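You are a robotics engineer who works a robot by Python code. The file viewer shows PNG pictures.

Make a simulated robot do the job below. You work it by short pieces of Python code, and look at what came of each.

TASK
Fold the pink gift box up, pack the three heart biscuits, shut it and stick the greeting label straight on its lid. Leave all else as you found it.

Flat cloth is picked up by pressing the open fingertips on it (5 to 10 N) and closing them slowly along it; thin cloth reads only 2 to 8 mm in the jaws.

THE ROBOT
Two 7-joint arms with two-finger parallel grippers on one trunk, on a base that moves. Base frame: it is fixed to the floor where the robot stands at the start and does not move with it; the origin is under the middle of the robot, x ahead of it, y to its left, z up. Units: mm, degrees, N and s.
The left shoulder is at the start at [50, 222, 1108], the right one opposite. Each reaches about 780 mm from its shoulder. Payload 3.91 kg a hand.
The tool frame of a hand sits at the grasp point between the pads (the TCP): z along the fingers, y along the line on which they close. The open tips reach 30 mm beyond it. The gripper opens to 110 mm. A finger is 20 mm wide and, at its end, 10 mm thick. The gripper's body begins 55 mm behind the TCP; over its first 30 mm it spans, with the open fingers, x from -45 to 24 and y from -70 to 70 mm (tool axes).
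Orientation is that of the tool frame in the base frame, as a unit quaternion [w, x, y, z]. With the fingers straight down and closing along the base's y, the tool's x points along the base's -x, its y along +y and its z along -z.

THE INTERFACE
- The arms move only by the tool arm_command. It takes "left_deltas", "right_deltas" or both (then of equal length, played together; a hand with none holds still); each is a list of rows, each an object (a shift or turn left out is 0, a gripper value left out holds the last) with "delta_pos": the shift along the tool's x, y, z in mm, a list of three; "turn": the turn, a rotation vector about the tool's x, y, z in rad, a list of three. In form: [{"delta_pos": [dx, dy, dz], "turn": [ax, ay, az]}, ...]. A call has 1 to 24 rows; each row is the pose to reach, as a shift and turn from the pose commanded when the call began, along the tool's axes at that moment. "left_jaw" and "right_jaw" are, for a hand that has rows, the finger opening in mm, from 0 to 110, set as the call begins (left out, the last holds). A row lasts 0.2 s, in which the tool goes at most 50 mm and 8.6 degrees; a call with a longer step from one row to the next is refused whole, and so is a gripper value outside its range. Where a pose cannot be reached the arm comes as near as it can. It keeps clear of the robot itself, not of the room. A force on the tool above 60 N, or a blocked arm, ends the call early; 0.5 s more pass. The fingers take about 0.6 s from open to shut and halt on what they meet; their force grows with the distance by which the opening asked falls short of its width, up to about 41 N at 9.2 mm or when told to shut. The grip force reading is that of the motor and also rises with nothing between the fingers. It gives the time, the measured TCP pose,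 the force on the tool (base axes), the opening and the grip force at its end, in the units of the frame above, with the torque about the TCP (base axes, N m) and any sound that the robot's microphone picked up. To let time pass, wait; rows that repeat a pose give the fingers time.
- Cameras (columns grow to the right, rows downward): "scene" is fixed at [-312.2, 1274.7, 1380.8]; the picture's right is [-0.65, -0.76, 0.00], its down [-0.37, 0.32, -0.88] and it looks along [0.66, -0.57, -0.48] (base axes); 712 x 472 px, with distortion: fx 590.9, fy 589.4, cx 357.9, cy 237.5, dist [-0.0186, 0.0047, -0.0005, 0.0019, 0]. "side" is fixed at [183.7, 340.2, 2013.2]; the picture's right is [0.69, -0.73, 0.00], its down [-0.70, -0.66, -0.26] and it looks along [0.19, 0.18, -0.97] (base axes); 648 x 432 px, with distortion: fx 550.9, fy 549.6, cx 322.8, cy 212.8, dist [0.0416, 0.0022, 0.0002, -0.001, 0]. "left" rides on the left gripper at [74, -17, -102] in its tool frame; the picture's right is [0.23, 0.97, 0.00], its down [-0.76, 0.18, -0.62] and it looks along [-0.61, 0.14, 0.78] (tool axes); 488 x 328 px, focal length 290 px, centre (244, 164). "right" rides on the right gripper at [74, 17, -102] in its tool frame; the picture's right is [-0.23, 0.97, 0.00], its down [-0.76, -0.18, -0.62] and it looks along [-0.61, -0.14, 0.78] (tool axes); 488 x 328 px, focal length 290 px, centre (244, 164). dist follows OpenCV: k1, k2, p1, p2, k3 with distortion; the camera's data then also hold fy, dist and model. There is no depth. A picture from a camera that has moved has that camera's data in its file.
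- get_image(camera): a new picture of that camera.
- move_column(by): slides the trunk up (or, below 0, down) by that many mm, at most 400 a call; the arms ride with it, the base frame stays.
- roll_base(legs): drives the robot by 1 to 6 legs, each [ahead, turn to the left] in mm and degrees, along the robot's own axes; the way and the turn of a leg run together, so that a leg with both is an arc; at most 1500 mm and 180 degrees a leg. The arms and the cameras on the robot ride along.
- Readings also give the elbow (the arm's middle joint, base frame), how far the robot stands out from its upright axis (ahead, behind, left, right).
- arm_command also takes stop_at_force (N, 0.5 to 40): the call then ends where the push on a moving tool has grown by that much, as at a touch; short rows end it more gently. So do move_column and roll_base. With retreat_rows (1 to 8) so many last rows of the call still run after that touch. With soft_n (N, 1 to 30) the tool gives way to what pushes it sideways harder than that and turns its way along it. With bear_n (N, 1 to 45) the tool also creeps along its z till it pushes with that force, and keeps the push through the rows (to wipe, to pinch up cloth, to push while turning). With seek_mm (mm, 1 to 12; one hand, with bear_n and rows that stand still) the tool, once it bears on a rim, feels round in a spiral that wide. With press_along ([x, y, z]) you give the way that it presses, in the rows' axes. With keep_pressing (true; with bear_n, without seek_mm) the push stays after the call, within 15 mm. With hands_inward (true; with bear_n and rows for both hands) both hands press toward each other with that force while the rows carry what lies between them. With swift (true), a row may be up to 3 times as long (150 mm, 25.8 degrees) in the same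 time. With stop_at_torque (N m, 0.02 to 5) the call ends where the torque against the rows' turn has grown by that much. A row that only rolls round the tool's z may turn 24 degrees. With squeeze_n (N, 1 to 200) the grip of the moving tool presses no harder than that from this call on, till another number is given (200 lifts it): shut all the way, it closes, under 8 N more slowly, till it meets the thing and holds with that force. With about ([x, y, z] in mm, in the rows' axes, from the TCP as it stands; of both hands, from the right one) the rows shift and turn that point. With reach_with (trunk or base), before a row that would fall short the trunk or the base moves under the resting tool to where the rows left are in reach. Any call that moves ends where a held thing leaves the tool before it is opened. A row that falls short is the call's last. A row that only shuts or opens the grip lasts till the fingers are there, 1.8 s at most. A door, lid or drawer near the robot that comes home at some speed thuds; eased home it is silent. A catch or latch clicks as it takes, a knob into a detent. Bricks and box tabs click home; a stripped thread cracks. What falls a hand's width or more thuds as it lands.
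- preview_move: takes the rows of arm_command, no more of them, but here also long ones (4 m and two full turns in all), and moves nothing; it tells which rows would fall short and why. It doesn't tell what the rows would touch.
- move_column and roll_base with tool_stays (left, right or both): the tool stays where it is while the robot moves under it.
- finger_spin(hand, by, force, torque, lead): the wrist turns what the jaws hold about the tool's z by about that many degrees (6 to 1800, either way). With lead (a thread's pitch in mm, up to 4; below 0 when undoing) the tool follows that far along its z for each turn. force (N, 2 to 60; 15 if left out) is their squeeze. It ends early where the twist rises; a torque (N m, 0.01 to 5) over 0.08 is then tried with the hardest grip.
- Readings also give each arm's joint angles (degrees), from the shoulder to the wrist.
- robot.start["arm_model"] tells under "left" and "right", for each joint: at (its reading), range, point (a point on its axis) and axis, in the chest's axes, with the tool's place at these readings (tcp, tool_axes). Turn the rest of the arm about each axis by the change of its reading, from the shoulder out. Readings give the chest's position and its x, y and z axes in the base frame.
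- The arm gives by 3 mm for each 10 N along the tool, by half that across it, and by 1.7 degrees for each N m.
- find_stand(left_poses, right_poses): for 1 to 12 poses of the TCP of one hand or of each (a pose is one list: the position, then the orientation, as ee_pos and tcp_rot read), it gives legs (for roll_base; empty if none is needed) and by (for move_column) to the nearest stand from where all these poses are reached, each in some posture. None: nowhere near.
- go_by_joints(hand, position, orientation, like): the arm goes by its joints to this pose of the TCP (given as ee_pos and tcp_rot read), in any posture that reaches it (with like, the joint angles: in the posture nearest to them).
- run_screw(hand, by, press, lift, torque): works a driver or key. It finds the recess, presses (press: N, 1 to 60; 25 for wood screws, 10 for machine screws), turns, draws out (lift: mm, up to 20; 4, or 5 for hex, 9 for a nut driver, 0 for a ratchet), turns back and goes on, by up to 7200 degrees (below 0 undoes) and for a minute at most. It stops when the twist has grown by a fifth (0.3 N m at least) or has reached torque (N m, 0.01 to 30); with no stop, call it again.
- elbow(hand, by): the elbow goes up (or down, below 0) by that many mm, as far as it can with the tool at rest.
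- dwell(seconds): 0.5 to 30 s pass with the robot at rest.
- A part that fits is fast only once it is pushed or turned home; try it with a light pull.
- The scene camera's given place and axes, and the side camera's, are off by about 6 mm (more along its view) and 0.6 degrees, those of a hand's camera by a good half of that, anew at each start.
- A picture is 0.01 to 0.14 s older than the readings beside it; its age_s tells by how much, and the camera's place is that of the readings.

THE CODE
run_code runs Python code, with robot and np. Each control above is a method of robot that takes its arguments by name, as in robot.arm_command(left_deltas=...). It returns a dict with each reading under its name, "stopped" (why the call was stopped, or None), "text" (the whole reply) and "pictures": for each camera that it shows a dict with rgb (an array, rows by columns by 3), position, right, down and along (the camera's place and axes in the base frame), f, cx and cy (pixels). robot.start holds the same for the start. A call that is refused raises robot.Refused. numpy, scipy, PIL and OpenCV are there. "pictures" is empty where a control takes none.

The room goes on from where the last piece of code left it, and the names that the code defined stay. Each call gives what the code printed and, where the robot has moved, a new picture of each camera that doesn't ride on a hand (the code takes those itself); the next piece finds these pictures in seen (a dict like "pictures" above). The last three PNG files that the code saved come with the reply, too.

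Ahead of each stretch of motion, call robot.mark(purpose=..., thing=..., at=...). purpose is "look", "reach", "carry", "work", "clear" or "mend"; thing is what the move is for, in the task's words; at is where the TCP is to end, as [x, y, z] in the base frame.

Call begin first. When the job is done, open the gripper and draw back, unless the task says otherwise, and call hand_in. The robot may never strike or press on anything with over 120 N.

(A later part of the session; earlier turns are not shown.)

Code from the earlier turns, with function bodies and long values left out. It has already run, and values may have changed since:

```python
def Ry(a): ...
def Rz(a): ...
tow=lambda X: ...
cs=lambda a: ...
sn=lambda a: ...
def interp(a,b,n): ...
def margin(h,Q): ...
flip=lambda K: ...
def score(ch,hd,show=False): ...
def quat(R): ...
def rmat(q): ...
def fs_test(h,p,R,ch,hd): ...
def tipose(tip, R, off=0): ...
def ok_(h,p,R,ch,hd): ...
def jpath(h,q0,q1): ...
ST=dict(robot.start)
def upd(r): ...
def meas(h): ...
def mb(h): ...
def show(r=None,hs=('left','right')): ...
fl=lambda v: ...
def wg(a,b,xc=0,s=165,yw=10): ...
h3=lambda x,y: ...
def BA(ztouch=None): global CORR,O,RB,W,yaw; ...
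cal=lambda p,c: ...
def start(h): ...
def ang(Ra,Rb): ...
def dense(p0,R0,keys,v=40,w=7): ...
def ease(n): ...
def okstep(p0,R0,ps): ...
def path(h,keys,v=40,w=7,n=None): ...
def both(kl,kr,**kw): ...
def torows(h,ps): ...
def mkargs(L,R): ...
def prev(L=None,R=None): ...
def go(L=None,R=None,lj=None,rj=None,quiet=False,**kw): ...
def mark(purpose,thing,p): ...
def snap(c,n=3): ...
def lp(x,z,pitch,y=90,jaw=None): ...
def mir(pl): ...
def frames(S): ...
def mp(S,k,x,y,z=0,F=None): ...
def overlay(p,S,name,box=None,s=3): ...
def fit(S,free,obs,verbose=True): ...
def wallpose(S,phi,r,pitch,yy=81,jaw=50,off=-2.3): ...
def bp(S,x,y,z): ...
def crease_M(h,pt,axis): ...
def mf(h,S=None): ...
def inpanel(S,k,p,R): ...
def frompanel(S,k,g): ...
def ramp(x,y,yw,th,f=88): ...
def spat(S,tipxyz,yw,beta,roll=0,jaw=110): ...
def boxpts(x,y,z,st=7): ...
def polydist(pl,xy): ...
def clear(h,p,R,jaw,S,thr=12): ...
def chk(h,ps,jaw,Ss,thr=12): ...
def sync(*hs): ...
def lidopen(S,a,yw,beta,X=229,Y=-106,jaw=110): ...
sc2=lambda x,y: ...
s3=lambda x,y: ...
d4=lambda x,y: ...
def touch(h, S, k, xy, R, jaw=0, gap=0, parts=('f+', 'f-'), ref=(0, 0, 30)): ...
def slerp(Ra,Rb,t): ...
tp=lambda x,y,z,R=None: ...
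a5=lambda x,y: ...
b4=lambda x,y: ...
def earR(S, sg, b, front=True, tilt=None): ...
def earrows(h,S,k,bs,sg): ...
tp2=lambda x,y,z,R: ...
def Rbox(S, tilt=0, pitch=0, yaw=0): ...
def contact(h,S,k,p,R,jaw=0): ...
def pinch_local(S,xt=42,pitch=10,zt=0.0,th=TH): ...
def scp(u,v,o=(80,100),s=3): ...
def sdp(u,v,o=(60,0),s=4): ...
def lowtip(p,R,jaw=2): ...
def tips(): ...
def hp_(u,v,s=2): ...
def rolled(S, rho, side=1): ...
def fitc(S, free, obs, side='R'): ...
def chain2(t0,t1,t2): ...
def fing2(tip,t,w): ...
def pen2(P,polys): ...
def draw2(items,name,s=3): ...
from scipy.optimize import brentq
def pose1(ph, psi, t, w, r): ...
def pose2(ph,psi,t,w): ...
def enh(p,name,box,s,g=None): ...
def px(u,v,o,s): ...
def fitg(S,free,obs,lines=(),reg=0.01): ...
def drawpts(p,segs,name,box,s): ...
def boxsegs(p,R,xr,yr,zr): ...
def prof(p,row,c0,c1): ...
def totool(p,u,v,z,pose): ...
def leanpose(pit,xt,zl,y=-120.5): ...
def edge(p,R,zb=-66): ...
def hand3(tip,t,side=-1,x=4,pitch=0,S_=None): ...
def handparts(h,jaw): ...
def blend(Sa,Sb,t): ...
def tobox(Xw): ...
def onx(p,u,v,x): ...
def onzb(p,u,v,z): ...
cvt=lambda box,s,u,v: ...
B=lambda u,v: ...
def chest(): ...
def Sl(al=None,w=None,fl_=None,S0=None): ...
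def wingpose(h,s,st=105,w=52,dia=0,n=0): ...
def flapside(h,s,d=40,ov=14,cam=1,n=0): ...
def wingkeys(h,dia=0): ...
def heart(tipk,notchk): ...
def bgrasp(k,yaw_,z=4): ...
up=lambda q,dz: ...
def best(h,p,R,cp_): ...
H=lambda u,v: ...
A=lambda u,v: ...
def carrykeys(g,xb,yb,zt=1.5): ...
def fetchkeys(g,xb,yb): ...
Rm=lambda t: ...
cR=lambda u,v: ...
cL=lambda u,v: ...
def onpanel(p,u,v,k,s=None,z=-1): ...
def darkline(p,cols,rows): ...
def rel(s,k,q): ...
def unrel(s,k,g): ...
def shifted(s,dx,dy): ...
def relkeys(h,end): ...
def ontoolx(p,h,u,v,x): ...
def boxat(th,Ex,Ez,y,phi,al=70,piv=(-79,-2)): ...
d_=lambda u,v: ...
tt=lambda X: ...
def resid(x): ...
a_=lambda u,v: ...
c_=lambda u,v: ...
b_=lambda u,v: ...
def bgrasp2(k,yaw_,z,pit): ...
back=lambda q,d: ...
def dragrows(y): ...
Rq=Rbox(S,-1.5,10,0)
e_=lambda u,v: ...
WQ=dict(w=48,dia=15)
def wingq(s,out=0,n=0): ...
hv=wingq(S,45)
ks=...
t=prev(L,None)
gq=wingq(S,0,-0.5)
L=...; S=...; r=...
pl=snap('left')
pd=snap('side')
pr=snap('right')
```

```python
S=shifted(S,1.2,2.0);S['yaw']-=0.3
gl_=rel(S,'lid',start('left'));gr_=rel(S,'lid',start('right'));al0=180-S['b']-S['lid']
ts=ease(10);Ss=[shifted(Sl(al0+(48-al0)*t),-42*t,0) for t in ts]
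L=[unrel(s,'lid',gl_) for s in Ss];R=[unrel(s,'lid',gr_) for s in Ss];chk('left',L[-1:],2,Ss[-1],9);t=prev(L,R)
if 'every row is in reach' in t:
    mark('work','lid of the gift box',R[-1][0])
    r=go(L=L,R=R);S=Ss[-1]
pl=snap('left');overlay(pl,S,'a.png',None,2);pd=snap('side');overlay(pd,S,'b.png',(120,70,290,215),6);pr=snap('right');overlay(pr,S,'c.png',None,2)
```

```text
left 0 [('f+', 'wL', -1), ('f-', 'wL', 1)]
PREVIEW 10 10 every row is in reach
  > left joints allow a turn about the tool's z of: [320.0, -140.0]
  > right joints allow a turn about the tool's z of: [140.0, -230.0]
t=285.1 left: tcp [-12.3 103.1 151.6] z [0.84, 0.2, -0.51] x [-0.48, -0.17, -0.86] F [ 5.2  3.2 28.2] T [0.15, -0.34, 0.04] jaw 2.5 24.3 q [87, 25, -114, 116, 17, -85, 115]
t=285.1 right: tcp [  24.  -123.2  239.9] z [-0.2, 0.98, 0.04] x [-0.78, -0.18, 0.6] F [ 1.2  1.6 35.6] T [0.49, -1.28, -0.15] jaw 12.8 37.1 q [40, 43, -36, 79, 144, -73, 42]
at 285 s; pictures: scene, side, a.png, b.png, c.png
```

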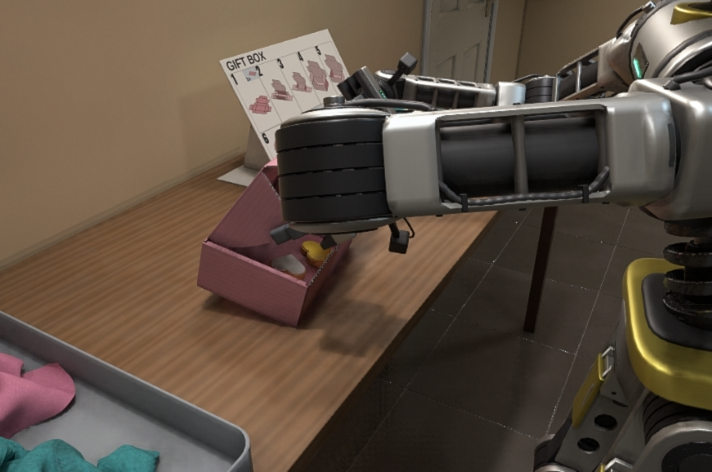

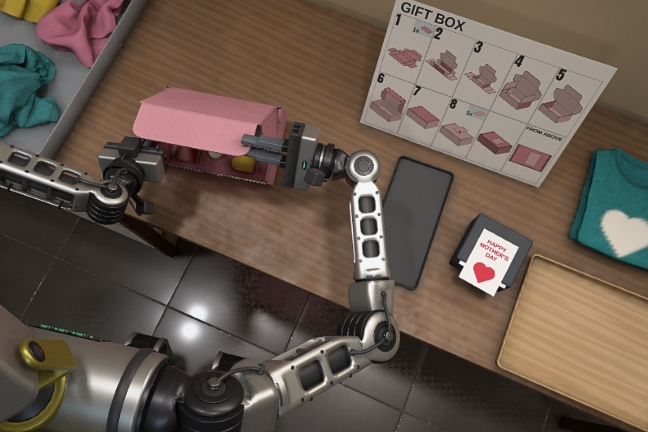

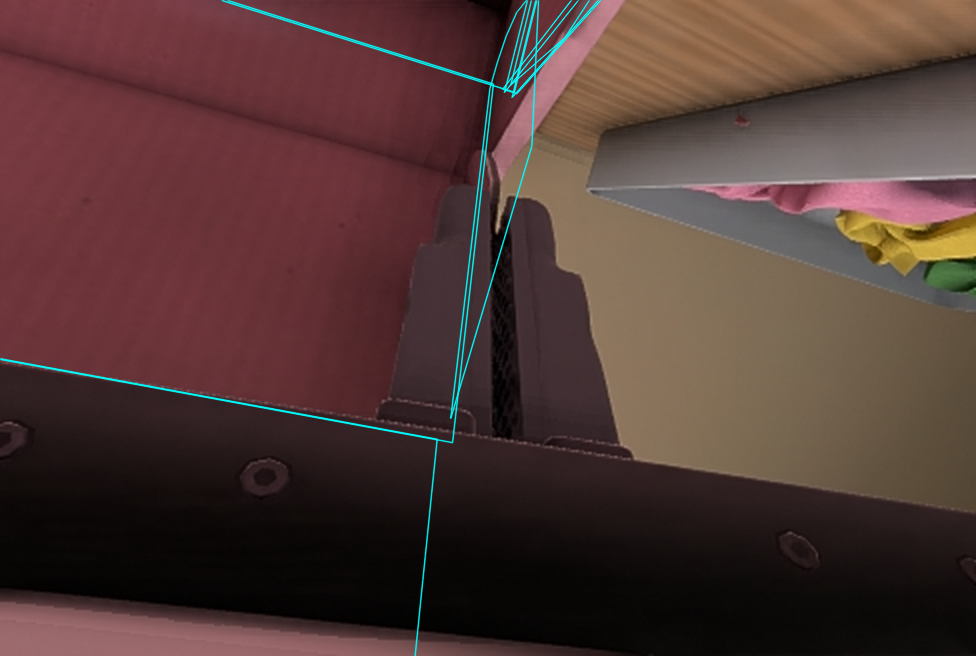

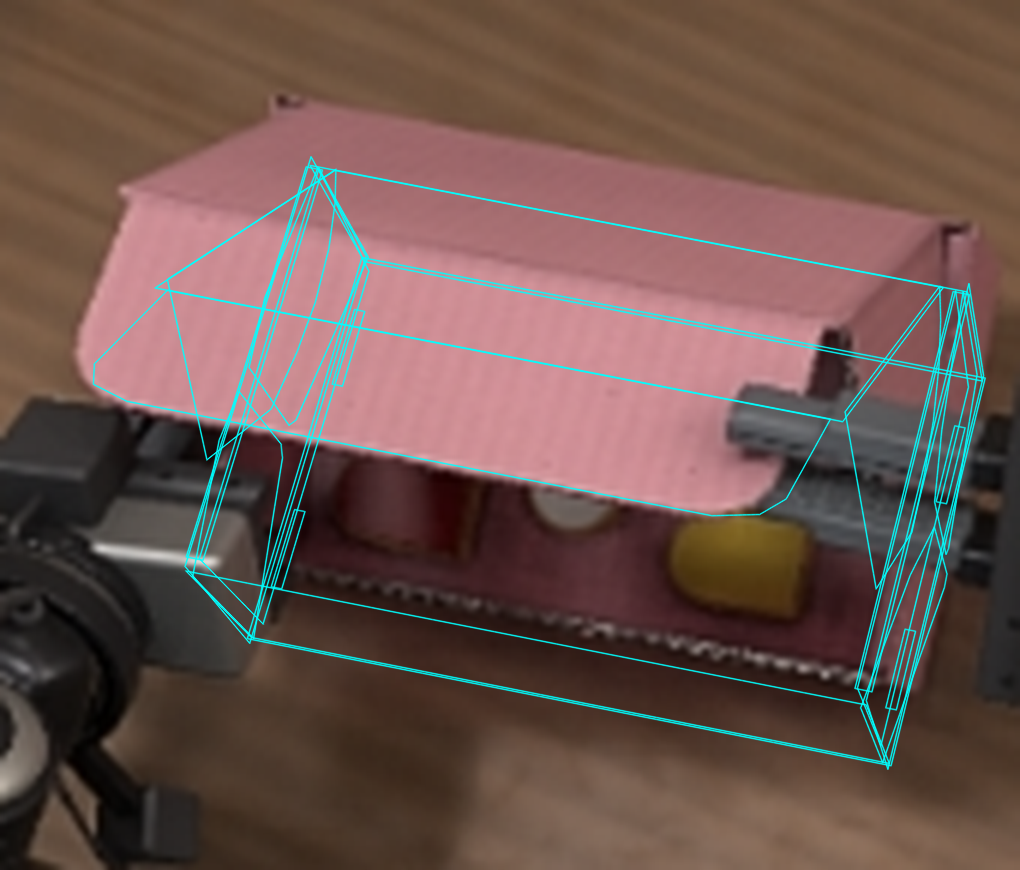

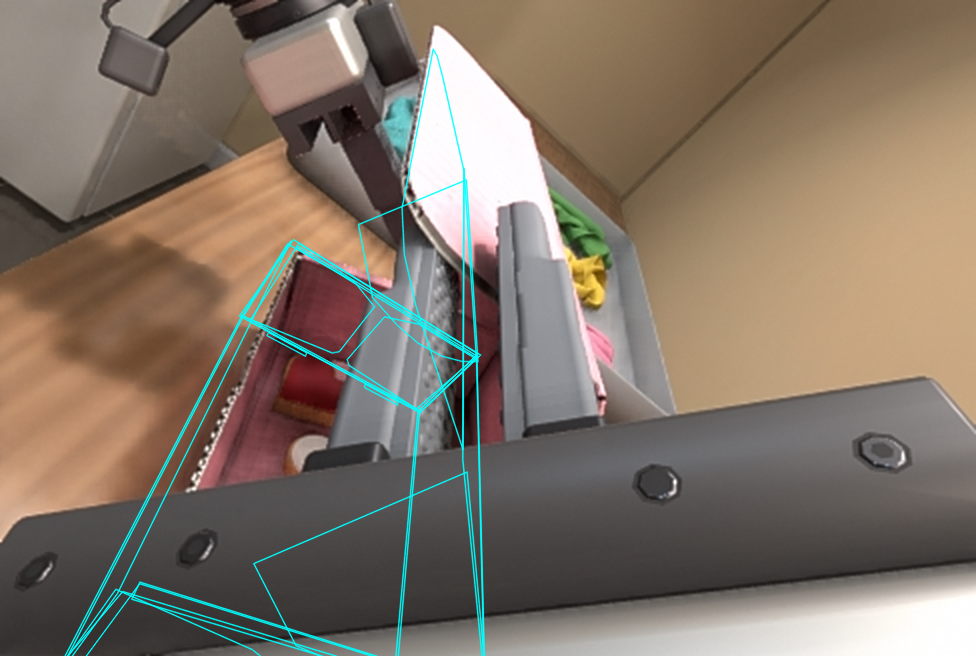

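```python
prJ,plJ,pdJ,psJ=snap('right',6),snap('left',6),snap('side',6),snap('scene',6)
enh(pdJ,'a.png',(245,95,300,150),18,0.7);enh(plJ,'b.png',(205,10,305,130),9,0.6);enh(psJ,'c.png',(190,155,360,335),6,0.8)
```

```text
at 285 s; pictures: a.png, b.png, c.png
```

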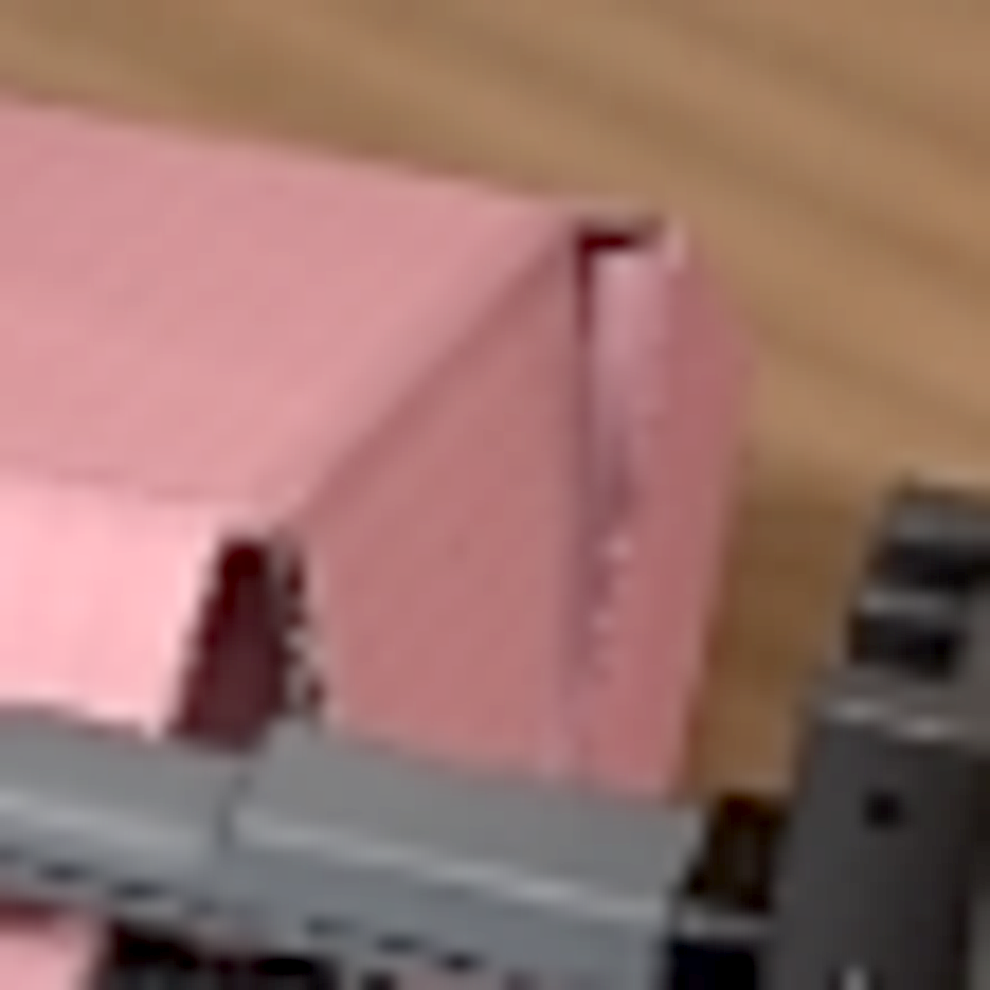

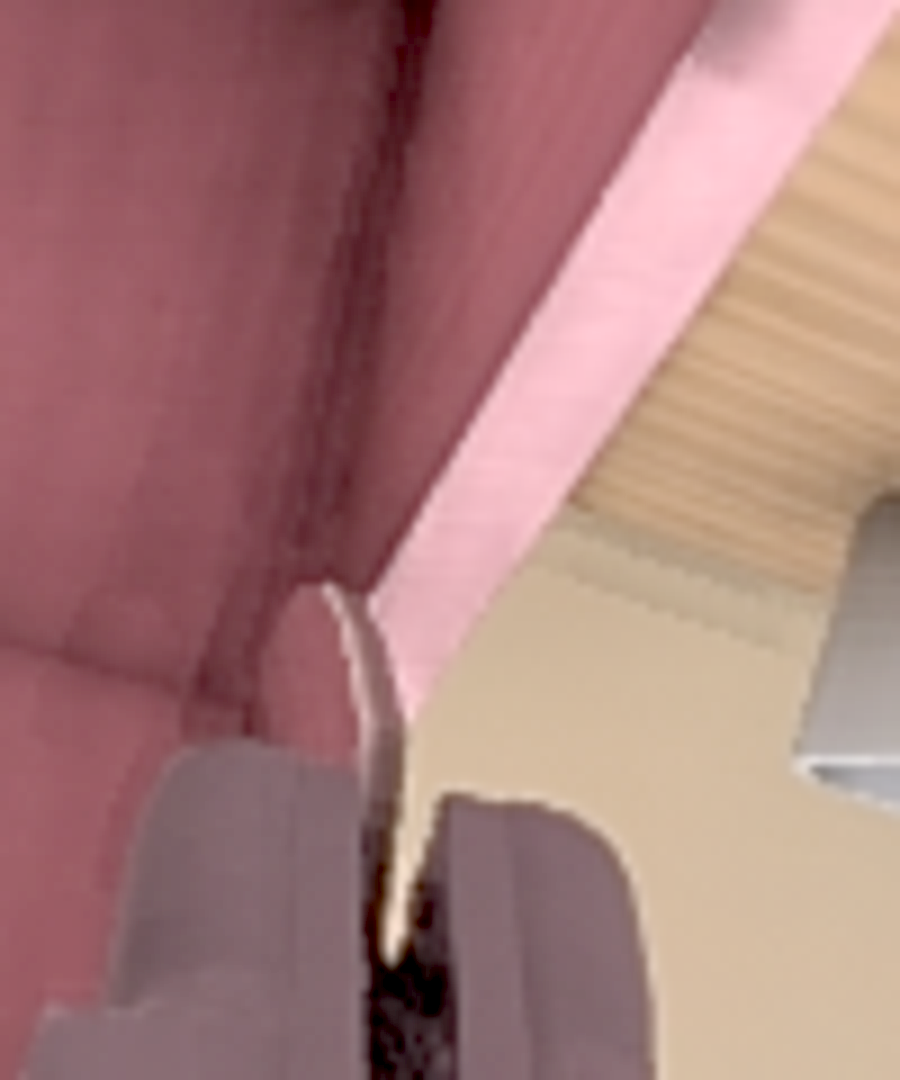

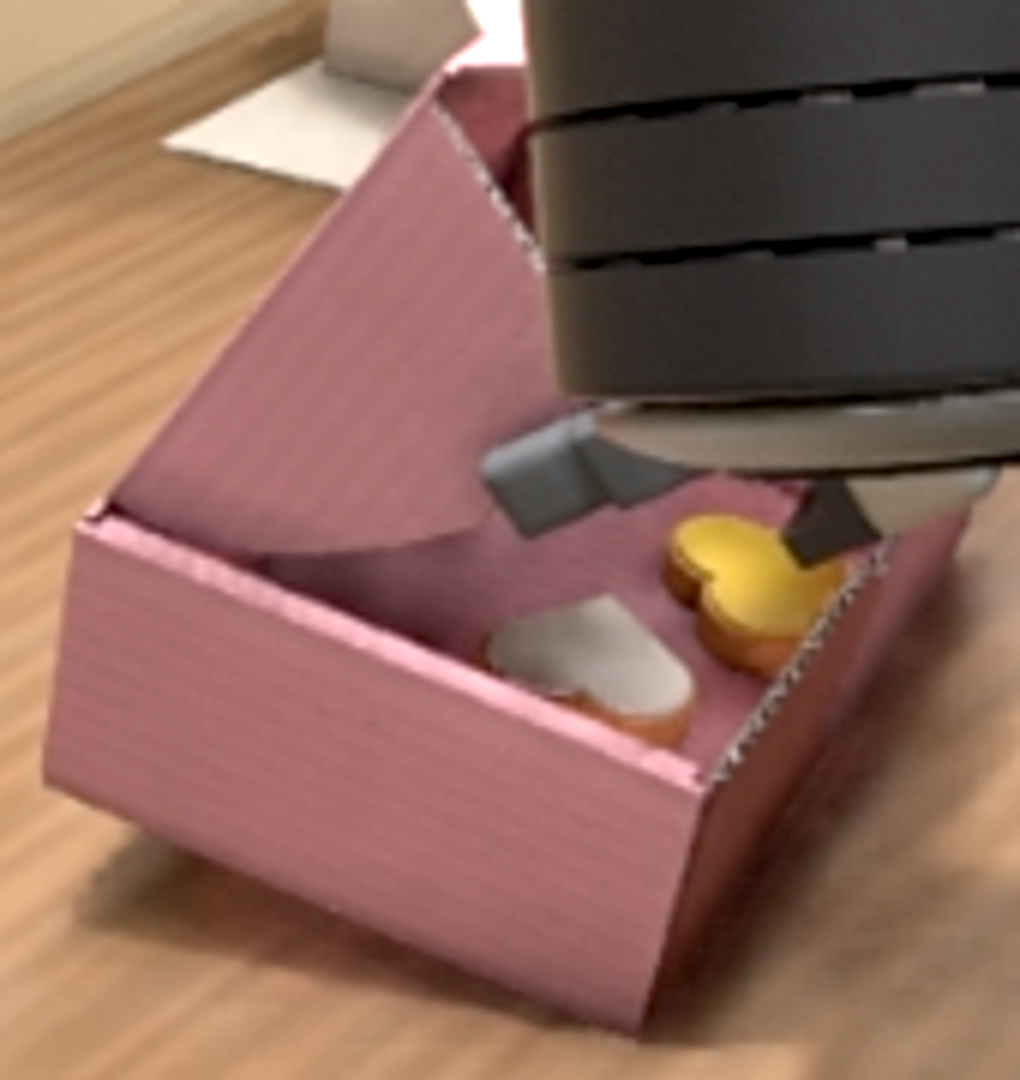

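```python
b_=lambda u,v:cvt((190,155),6,u,v);c_=lambda u,v:cvt((120,70),6,u,v);e_=lambda u,v:cvt((205,10),9,u,v);f_=lambda u,v:cvt((245,95),18,u,v)
obs=[(psJ,'oL',(80.3,122,-2),b_(42,780)),(psJ,'oL',(80.3,202.5,-2),b_(75,525)),(psJ,'oL',(-80.3,122,-2),b_(638,1035)),(psJ,'oL',(-80.3,202.5,-2),b_(704,793)),(psJ,'lid',(312,112,-1),b_(449,70)),(psJ,'wL',(305,112,-1),b_(432,98)),
(pdJ,'oL',(80.3,202.5,-1),c_(270,96)),(pdJ,'oR',(80.3,-202.5,-1),f_(678,228)),(pdJ,'lid',(312,112,-2),c_(119,190)),(pdJ,'lid',(312,-112,-2),f_(278,532)),(pdJ,'oR',(-80.3,-122,-2),c_(920,690)),
(prJ,'oL',(-80.3,202.5,-1),d_(298,252)),(prJ,'lid',(312,112,-2),d_(529,120))]
lines=[(pdJ,'flap',(384,-90,-1),(384,90,-1),c_(400,457)),(prJ,'f',(-157,-121,-1),(-157,121,-1),d_(195,478)),(pdJ,'f',(-157,-121,-1),(-157,121,-1),c_(750,655)),(plJ,'b',(157.5,-121,0),(157.5,121,0),d_(100,80)),(plJ,'b',(157.5,-121,0),(157.5,121,0),e_(110,663)),(plJ,'sL',(-76,208,-2),(76,208,-2),e_(600,193)),(psJ,'wL',(305,112,-1),(280.5,181.5,-1),b_(535,255)),(psJ,'wL',(200,168,-1),(225,181.5,-1),b_(420,543))]
S0_=dict(S,pitch=-12,z=15,lid=20,flap=50)
SJ=fitg(S0_,['x','y','z','yaw','pitch','roll','lid','flap','wL','f','b'],obs,lines,reg=0.003);print('alpha',180-SJ['b']-SJ['lid'])
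for k,xy in(('base',(-80,122)),('base',(-80,-122))): print(k,xy,mp(SJ,k,*xy,-2))
for h,k in(('left','wL'),('right','flap')):
    p,R=rel(SJ,k,mb(h));print(h,'tip in panel',p+30*R[:,2],np.round(R,2).tolist(),'cmd-meas',start(h)[0]-mb(h)[0],ang(start(h)[1],mb(h)[1]))
overlay(psJ,SJ,'a.png',(190,155,360,335),6);overlay(plJ,SJ,'b.png',(150,0,350,200),5)
```

```text
{'x': 86.1, 'y': 12.9, 'z': 20.2, 'yaw': 12.5, 'pitch': -16.1, 'roll': -0.5, 'lid': 21.2, 'flap': 44.2, 'wL': 91.6, 'f': 87.2, 'b': 90.9} res [0.4 1.9 1.1 1.1 0.8 0.3 2.  1.5 0.3 1.5 0.2 0.8 0.6] [ 0.  -0.3  1.   0.7 -0.7  0.1  0.4 -0.4]
alpha 67.89091702550058
base (-80, 122) [-14.6 115.5  -4.9]
base (-80, -122) [  37.8 -122.8   -2.9]
left tip in panel [238.4 180.9   0.4] [[-0.36, -0.01, -0.93], [0.93, 0.03, -0.36], [0.03, -1.0, -0.01]] cmd-meas [ -1.6   0.4 -16.2] 2.575906108467503
right tip in panel [358.9 -91.4   2.6] [[0.87, -0.49, -0.01], [-0.01, -0.05, 1.0], [-0.49, -0.87, -0.05]] cmd-meas [  2.7   0.4 -19.7] 4.250851126763103
at 285 s; pictures: a.png, b.png
```

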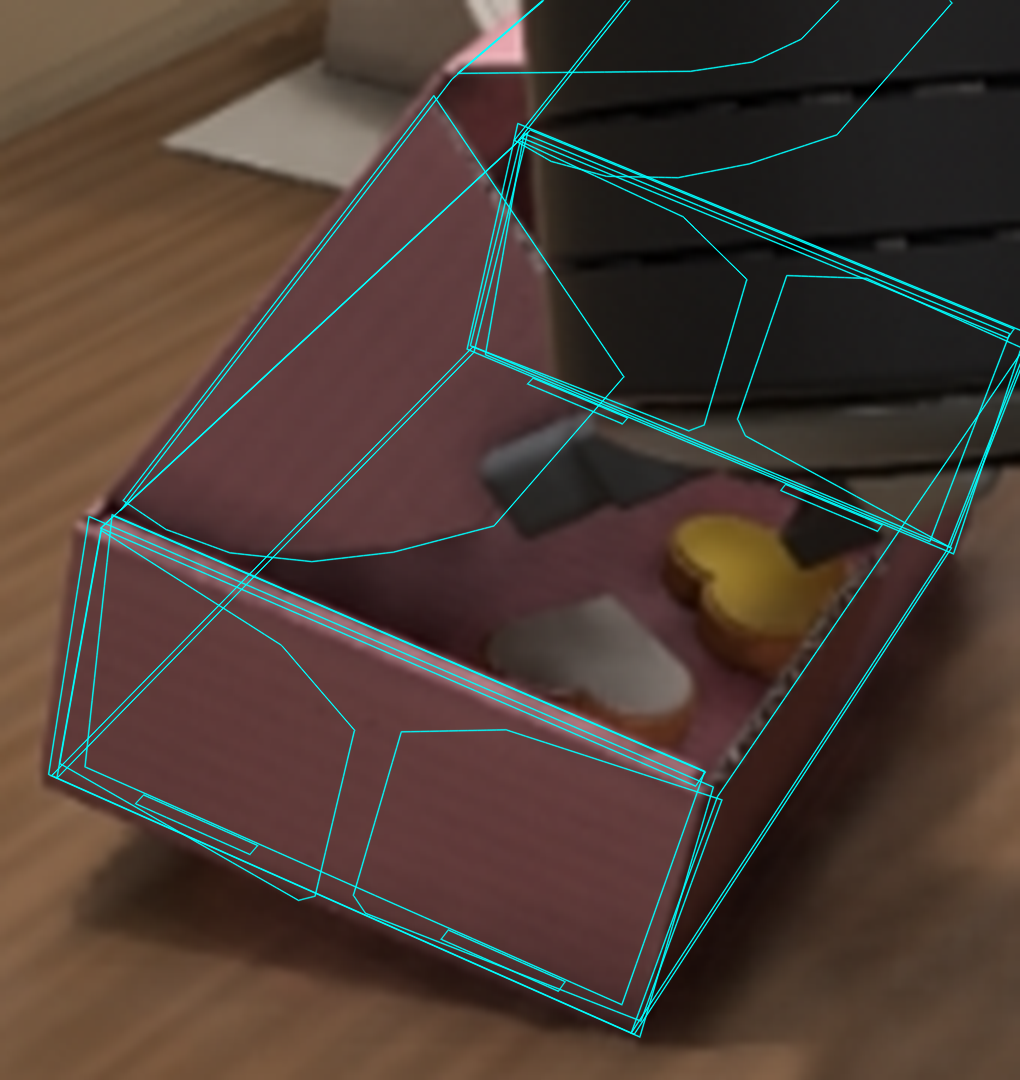

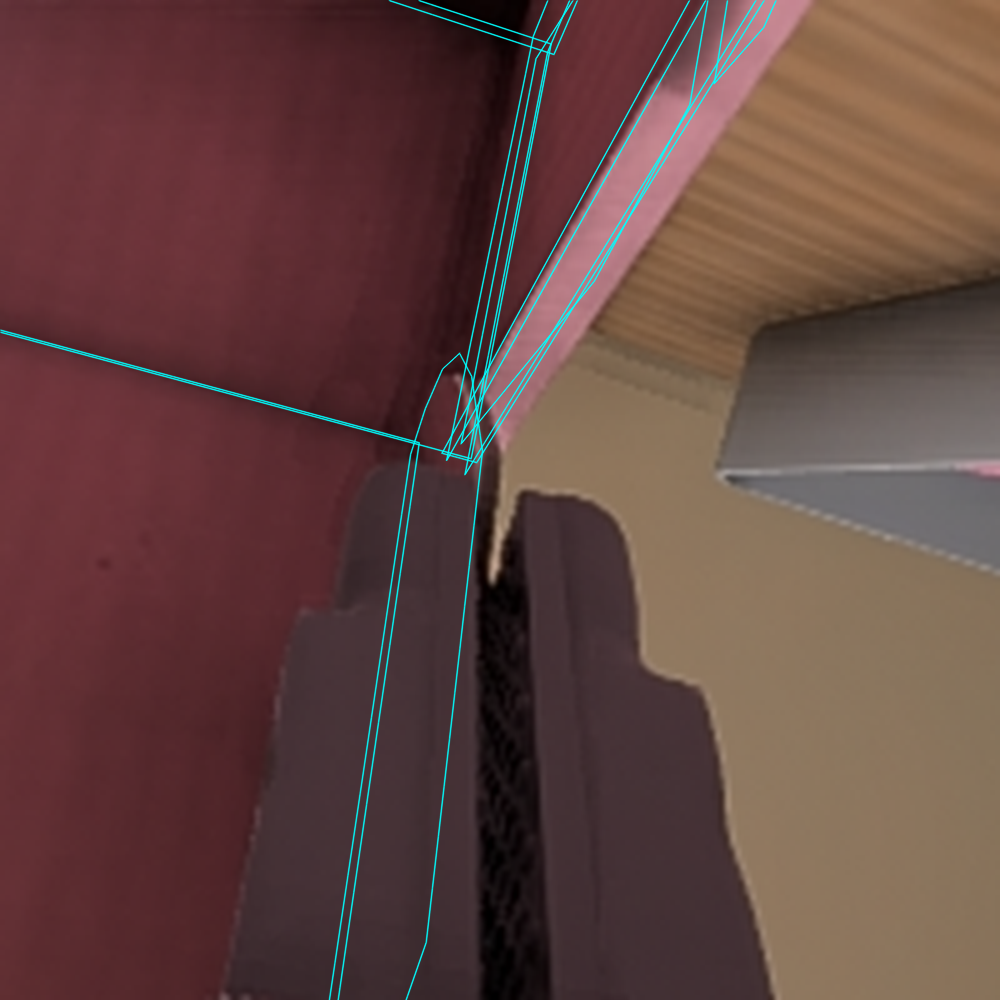

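```python
SJ.update(wR=79)
pLm,RLm=mb('left');pRm,RRm=mb('right');pLc,RLc=start('left');pRc,RRc=start('right')
E_=mp(SJ,'base',-80,0,-2);E_[2]=-2
def levelled(th,al):
    s=dict(SJ,pitch=th,roll=0);s['lid']=180-al-s['b'];c=E_-Rz(s['yaw'])@Ry(th)@np.array([-80,0,-2.]);s.update(x=c[0],y=c[1],z=c[2]);return s
qL0=(pLm+[0,0,2.0],RLm);gl_=rel(levelled(-16.1,68.5),'lid',qL0)
qR0=(pRm+[0,0,3],RRm)
L=[(pLc+(qL0[0]-pLc)*t,slerp(RLc,RLm,t)) for t in(0.3,0.75,1,1,1,1)]
ts=ease(8);Ss=[levelled(-16.1*(1-t),68.5+1.0*t) for t in ts];L+=[unrel(s,'lid',gl_) for s in Ss];SL=Ss[-1];SL['flap']=24
def wingpush(s,gap,st=95,w=47,fl_ang=28):
    Rf,tf=frames(s)['lid'];R=Rz(s['yaw'])@np.array([[-cs(fl_ang),0,sn(fl_ang)],[sn(fl_ang),0,cs(fl_ang)],[0,1,0]]).T
    tip=Rf@np.array([157.5+st,-113.3-gap,w-1])+tf;return tip-30*R[:,2],R
pp=wingpush(SL,22);print(np.linalg.det(pp[1]),ang(pp[1],RRm))
nf=RRm[:,1]*np.sign(RRm[2,1]);ey_=Rz(SJ['yaw'])[:,1]
R=[(pRc+(qR0[0]-pRc)*t,slerp(RRc,RRm,t)) for t in(0.3,0.75,1)]+[(qR0[0]+a*nf-b*ey_,RRm) for a,b in((5,6),(10,20),(11,36))]
R+=interp(R[-1],pp,1)[:0];p_,R_0=R[-1]
for t in ease(8): R.append((p_+(pp[0]-p_)*t-10*np.sin(np.pi*t)*ey_,slerp(R_0,pp[1],t)))
print(okstep(pLc,RLc,L),okstep(pRc,RRc,R));chk('right',R[6:],24,[dict(s,flap=24) for s in Ss],8);chk('left',L[6::3],2,[dict(s,flap=24) for s in Ss[::3]],8);t=prev(L,R)
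if 'every row is in reach' in t:
    mark('mend','gift box',L[-1][0])
    r=go(L=L,R=R,rj=24);S=SL
    pl=snap('left');overlay(pl,S,'a.png',None,2);pd=snap('side');overlay(pd,S,'b.png',(120,55,300,215),6);pr=snap('right');overlay(pr,S,'c.png',None,2)
```

```text
1.0000000000000002 8.969945255871059
True True
left 0 [('f+', 'wL', 0), ('f-', 'wL', 0)]
left 1 [('f+', 'wL', 0), ('f-', 'wL', 0)]
left 2 [('f+', 'wL', 0), ('f-', 'wL', 0)]
PREVIEW 14 14 right hand would fall short: row 13, 14 (row 13: the arm is stretched; short by 10.0 mm and 1.0 degrees; the last pose is in reach with the trunk moved by -50.0 mm; with reach_with the robot looks for a place from which the rows are in reach)
at 285 s; pictures: scene, side
```

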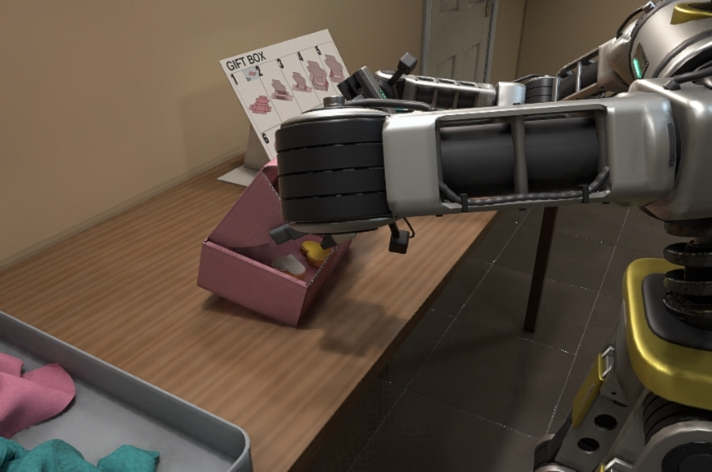

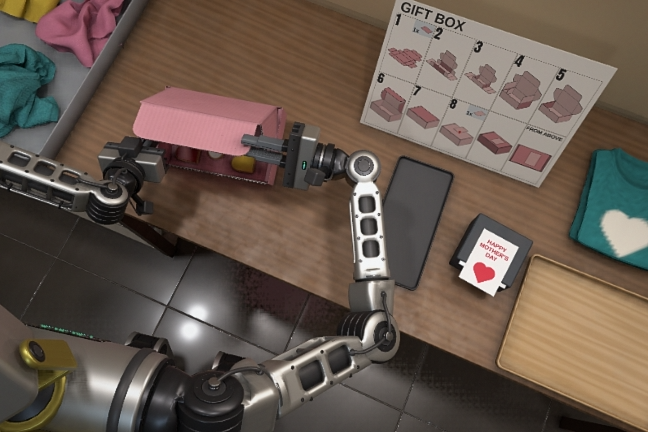

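```python
def wingpush(s,gap,st=97,w=40,fl_ang=28,yw=-14):
    Rf,tf=frames(s)['lid'];R=Rz(s['yaw']+yw)@np.array([[-cs(fl_ang),0,sn(fl_ang)],[sn(fl_ang),0,cs(fl_ang)],[0,1,0]]).T
    tip=Rf@np.array([157.5+st,-113.3-gap-4*yw/-14,w-1])+tf;return tip-30*R[:,2],R
pp=wingpush(SL,22);R=R[:6];p_,R_0=R[-1]
for t in ease(8): R.append((p_+(pp[0]-p_)*t-10*np.sin(np.pi*t)*ey_,slerp(R_0,pp[1],t)))
print(okstep(pRc,RRc,R));chk('right',R[6:],24,[dict(s,flap=24) for s in Ss],8);t=prev(L,R)
if 'every row is in reach' in t:
    mark('mend','gift box',L[-1][0])
    r=go(L=L,R=R,rj=24);S=SL
    pl=snap('left');overlay(pl,S,'a.png',None,2);pd=snap('side');overlay(pd,S,'b.png',(120,55,300,215),6);pr=snap('right');overlay(pr,S,'c.png',None,2)
```

```text
True
PREVIEW 14 14 every row is in reach
  > left joints allow a turn about the tool's z of: [300.0, -150.0]
  > right joints allow a turn about the tool's z of: [160.0, -190.0]
t=288.2 left: tcp [ 30.3 111.5 151.3] z [0.66, 0.16, -0.74] x [-0.71, -0.22, -0.67] F [-1.5  1.   3. ] T [0.13, 0.05, -0.01] jaw 2.2 21.6 q [91, 25, -108, 103, 43, -71, 98]
t=288.2 right: tcp [ 125.  -152.4  155.8] z [0.02, 1.0, -0.0] x [-0.88, 0.02, 0.47] F [0.1 0.1 0.1] T [0.03, 0.01, 0.01] jaw 23.6 0.0 q [47, 30, -34, 43, 136, -81, 20]
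at 288 s; pictures: scene, side, a.png, b.png, c.png
```

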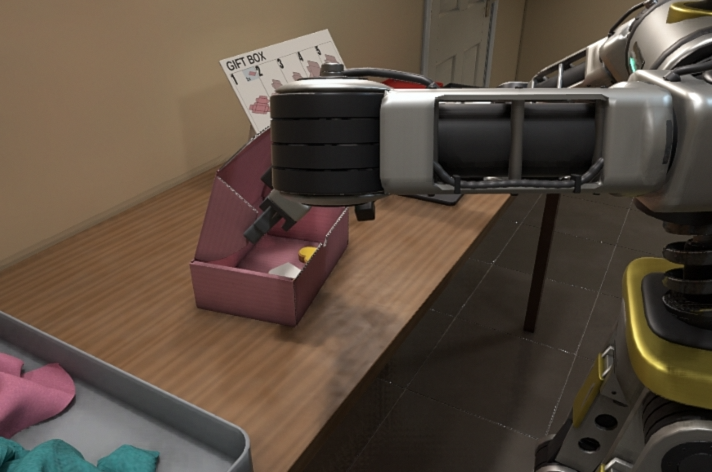

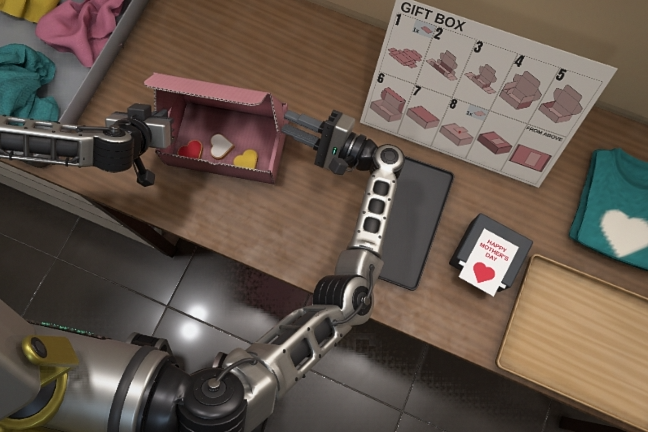

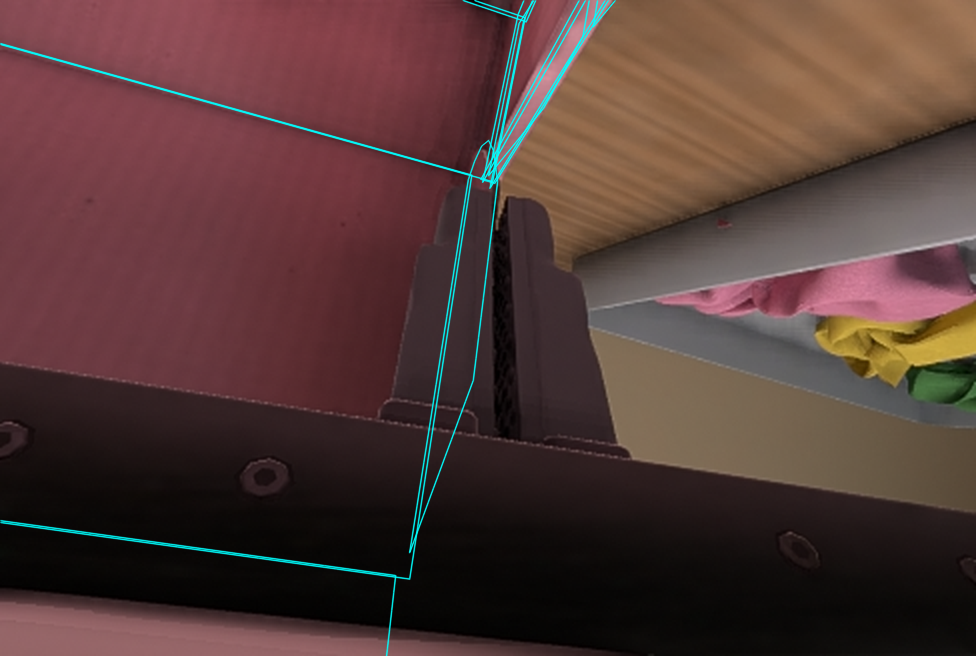

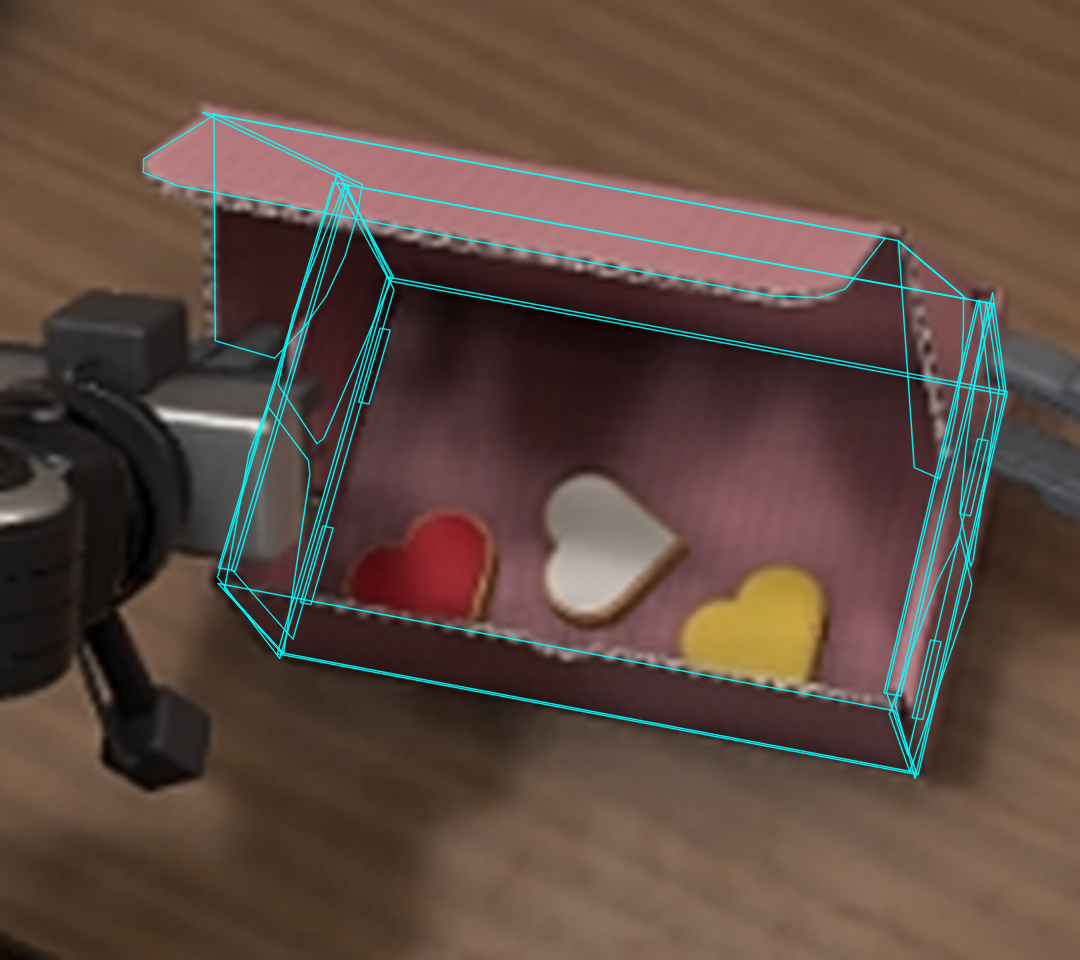

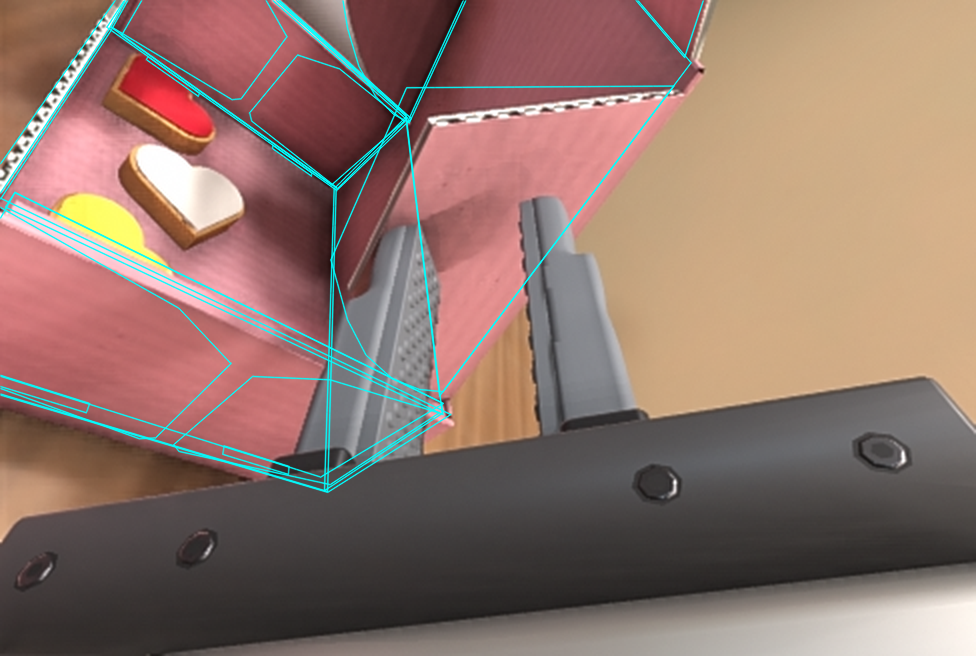

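```python
prK,plK,pdK,psK=snap('right',5),snap('left',5),snap('side',5),snap('scene',5)
g_=lambda u,v:cvt((120,55),6,u,v)
obs=[(prK,'wR',(280.5,-181.5,-1),d_(429,122)),(prK,'wR',(225,-181.5,-1),d_(350,289)),(prK,'lid',(312,-112,-1),d_(700,69)),(prK,'wR',(305,-112,-1),d_(682,93)),(prK,'oR',(80.3,-202.5,-2),d_(451,425)),
(pdK,'lid',(312,112,-2),g_(203,105)),(pdK,'lid',(312,-112,-2),g_(900,228)),(pdK,'wR',(280.5,-181.5,-1),g_(945,460)),(pdK,'oL',(-80.3,122,-2),g_(277,655)),(pdK,'oR',(-80.3,-122,-2),g_(922,775)),(pdK,'oR',(80.3,-202.5,-2),g_(1003,295))]
lines=[(pdK,'flap',(384,-90,-1),(384,90,-1),g_(500,248)),(prK,'f',(-157,-121,-1),(-157,121,-1),d_(55,88)),(pdK,'f',(-157,-121,-1),(-157,121,-1),g_(750,680)),(plK,'b',(157.5,-121,0),(157.5,121,0),d_(200,100)),(prK,'sR',(-76,-208.5,-2),(76,-208.5,-2),d_(100,237)),(prK,'oR',(-80,-122,-2),(80,-122,-2),d_(100,432)),(prK,'base',(78,-121,0),(78,121,0),d_(335,250))]
S=fitg(S,['x','y','yaw','lid','flap','wR','f','b','oR'],obs,lines,reg=0.003);print('alpha',180-S['b']-S['lid'])
p,R=rel(S,'wL',mb('left'));print('left tip in wing',p+30*R[:,2],np.round(R,2).tolist(),start('left')[0]-mb('left')[0])
def tipcorners(h,jaw,q=None):
    p,R=q or mb(h);return np.array([p+R@np.array([x,sg*y,z]) for sg in(-1,1) for x in(-10,10) for y,z in((jaw/2,30),(jaw/2+6,30),(jaw/2+10,26))])
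Rf,tf=frames(S)['wR'];print(np.round((tipcorners('right',23.6)-tf)@Rf-[157.5,-112,0],1))
overlay(prK,S,'a.png',(0,0,380,250),3)
```

```text
{'x': 90.1, 'y': 12.9, 'yaw': 12.8, 'lid': 19.7, 'flap': 27.8, 'wR': 71.1, 'f': 87.9, 'b': 90.4, 'oR': 88.0} res [0.9 2.4 0.7 0.6 1.2 0.8 0.4 0.9 0.4 0.3 0.8] [-0.  -0.   0.2 -0.2 -0.   0.7  1.4]
alpha 69.91786186576942
left tip in wing [238.5 183.3  -0.7] [[-0.38, -0.01, -0.92], [0.92, 0.03, -0.38], [0.03, -1.0, -0.0]] [ 0.7  1.2 -1.8]
[[ 83.5 -51.6 -13.6]
 [ 79.4 -55.5 -11.5]
 [ 77.1 -60.2 -13.6]
 [ 98.2 -62.3  -5.4]
 [ 94.1 -66.3  -3.3]
 [ 91.8 -71.   -5.4]
 [ 99.3 -36.  -21.6]
 [103.3 -32.1 -23.7]
 [106.4 -31.6 -28.4]
 [114.  -46.8 -13.5]
 [118.1 -42.9 -15.5]
 [121.1 -42.4 -20.3]]
at 288 s; pictures: a.png
```

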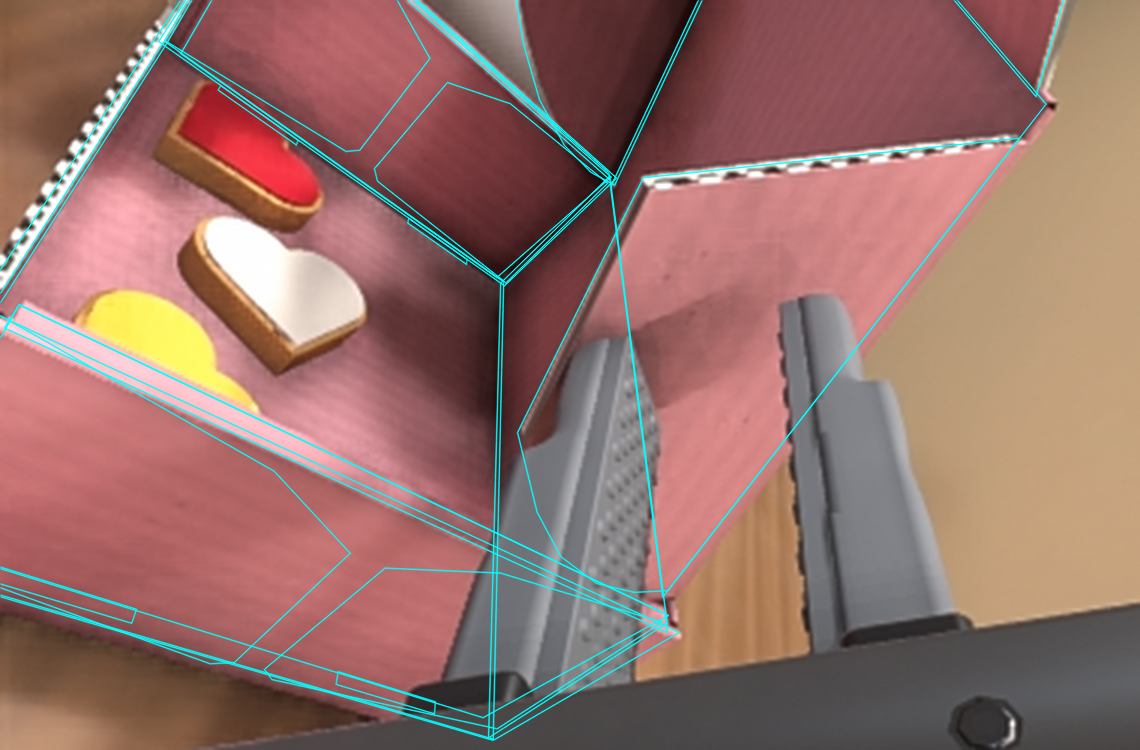

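```python
S['oR']=90;al0=180-S['b']-S['lid']
gl_=rel(S,'lid',start('left'))
def pushpose(s,w=33):
    Rf,tf=frames(s)['wR']
    g=brentq(lambda g:((tipcorners('right',23.6,wingpush(s,g,w=w))-tf)@Rf)[:,2].max()+2.3,-30,60);return wingpush(s,g,w=w)
ts=[0.1,0.3,0.55,0.8,1.0];Ss=[dict(Sl(al0+2*min(1,2*t)),wR=70+(92-70)*t) for t in ts]
R=[pushpose(s,38-5*min(1,3*t)) for s,t in zip(Ss,ts)];L=[unrel(s,'lid',gl_) for s in Ss]
print([np.round(tobox(tow(q[0]+30*q[1][:,2])),1).tolist() for q in R]);t=prev(L,R)
if 'every row is in reach' in t:
    mark('mend','right wing of the lid',R[-1][0])
    r=go(L=L,R=R,stop_at_force=9);S=Ss[-1]
    pd=snap('side');overlay(pd,S,'b.png',(120,55,300,215),6);pr=snap('right');overlay(pr,S,'a.png',(0,0,380,250),3)
```

```text
[[11.4, -135.5, 156.5], [15.3, -130.1, 158.4], [16.9, -124.7, 159.5], [16.9, -119.6, 159.5], [16.9, -115.6, 159.5]]
PREVIEW 5 5 every row is in reach
  > left joints allow a turn about the tool's z of: [290.0, -150.0]
  > right joints allow a turn about the tool's z of: [160.0, -190.0]
t=289.8 left: tcp [ 33.2 113.6 155.7] z [0.63, 0.16, -0.76] x [-0.73, -0.23, -0.65] F [0.4 1.4 1.3] T [0.33, -0.1, 0.11] jaw 1.7 24.6 q [92, 25, -107, 102, 46, -71, 96]
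t=289.8 right: tcp [ 131.8 -125.9  159.6] z [0.02, 1.0, -0.0] x [-0.88, 0.02, 0.47] F [-0.3 -1.7  0.1] T [0.02, 0.02, 0.01] jaw 23.6 0.2 q [48, 28, -34, 42, 134, -79, 21]
at 290 s; pictures: scene, side, b.png, a.png
```

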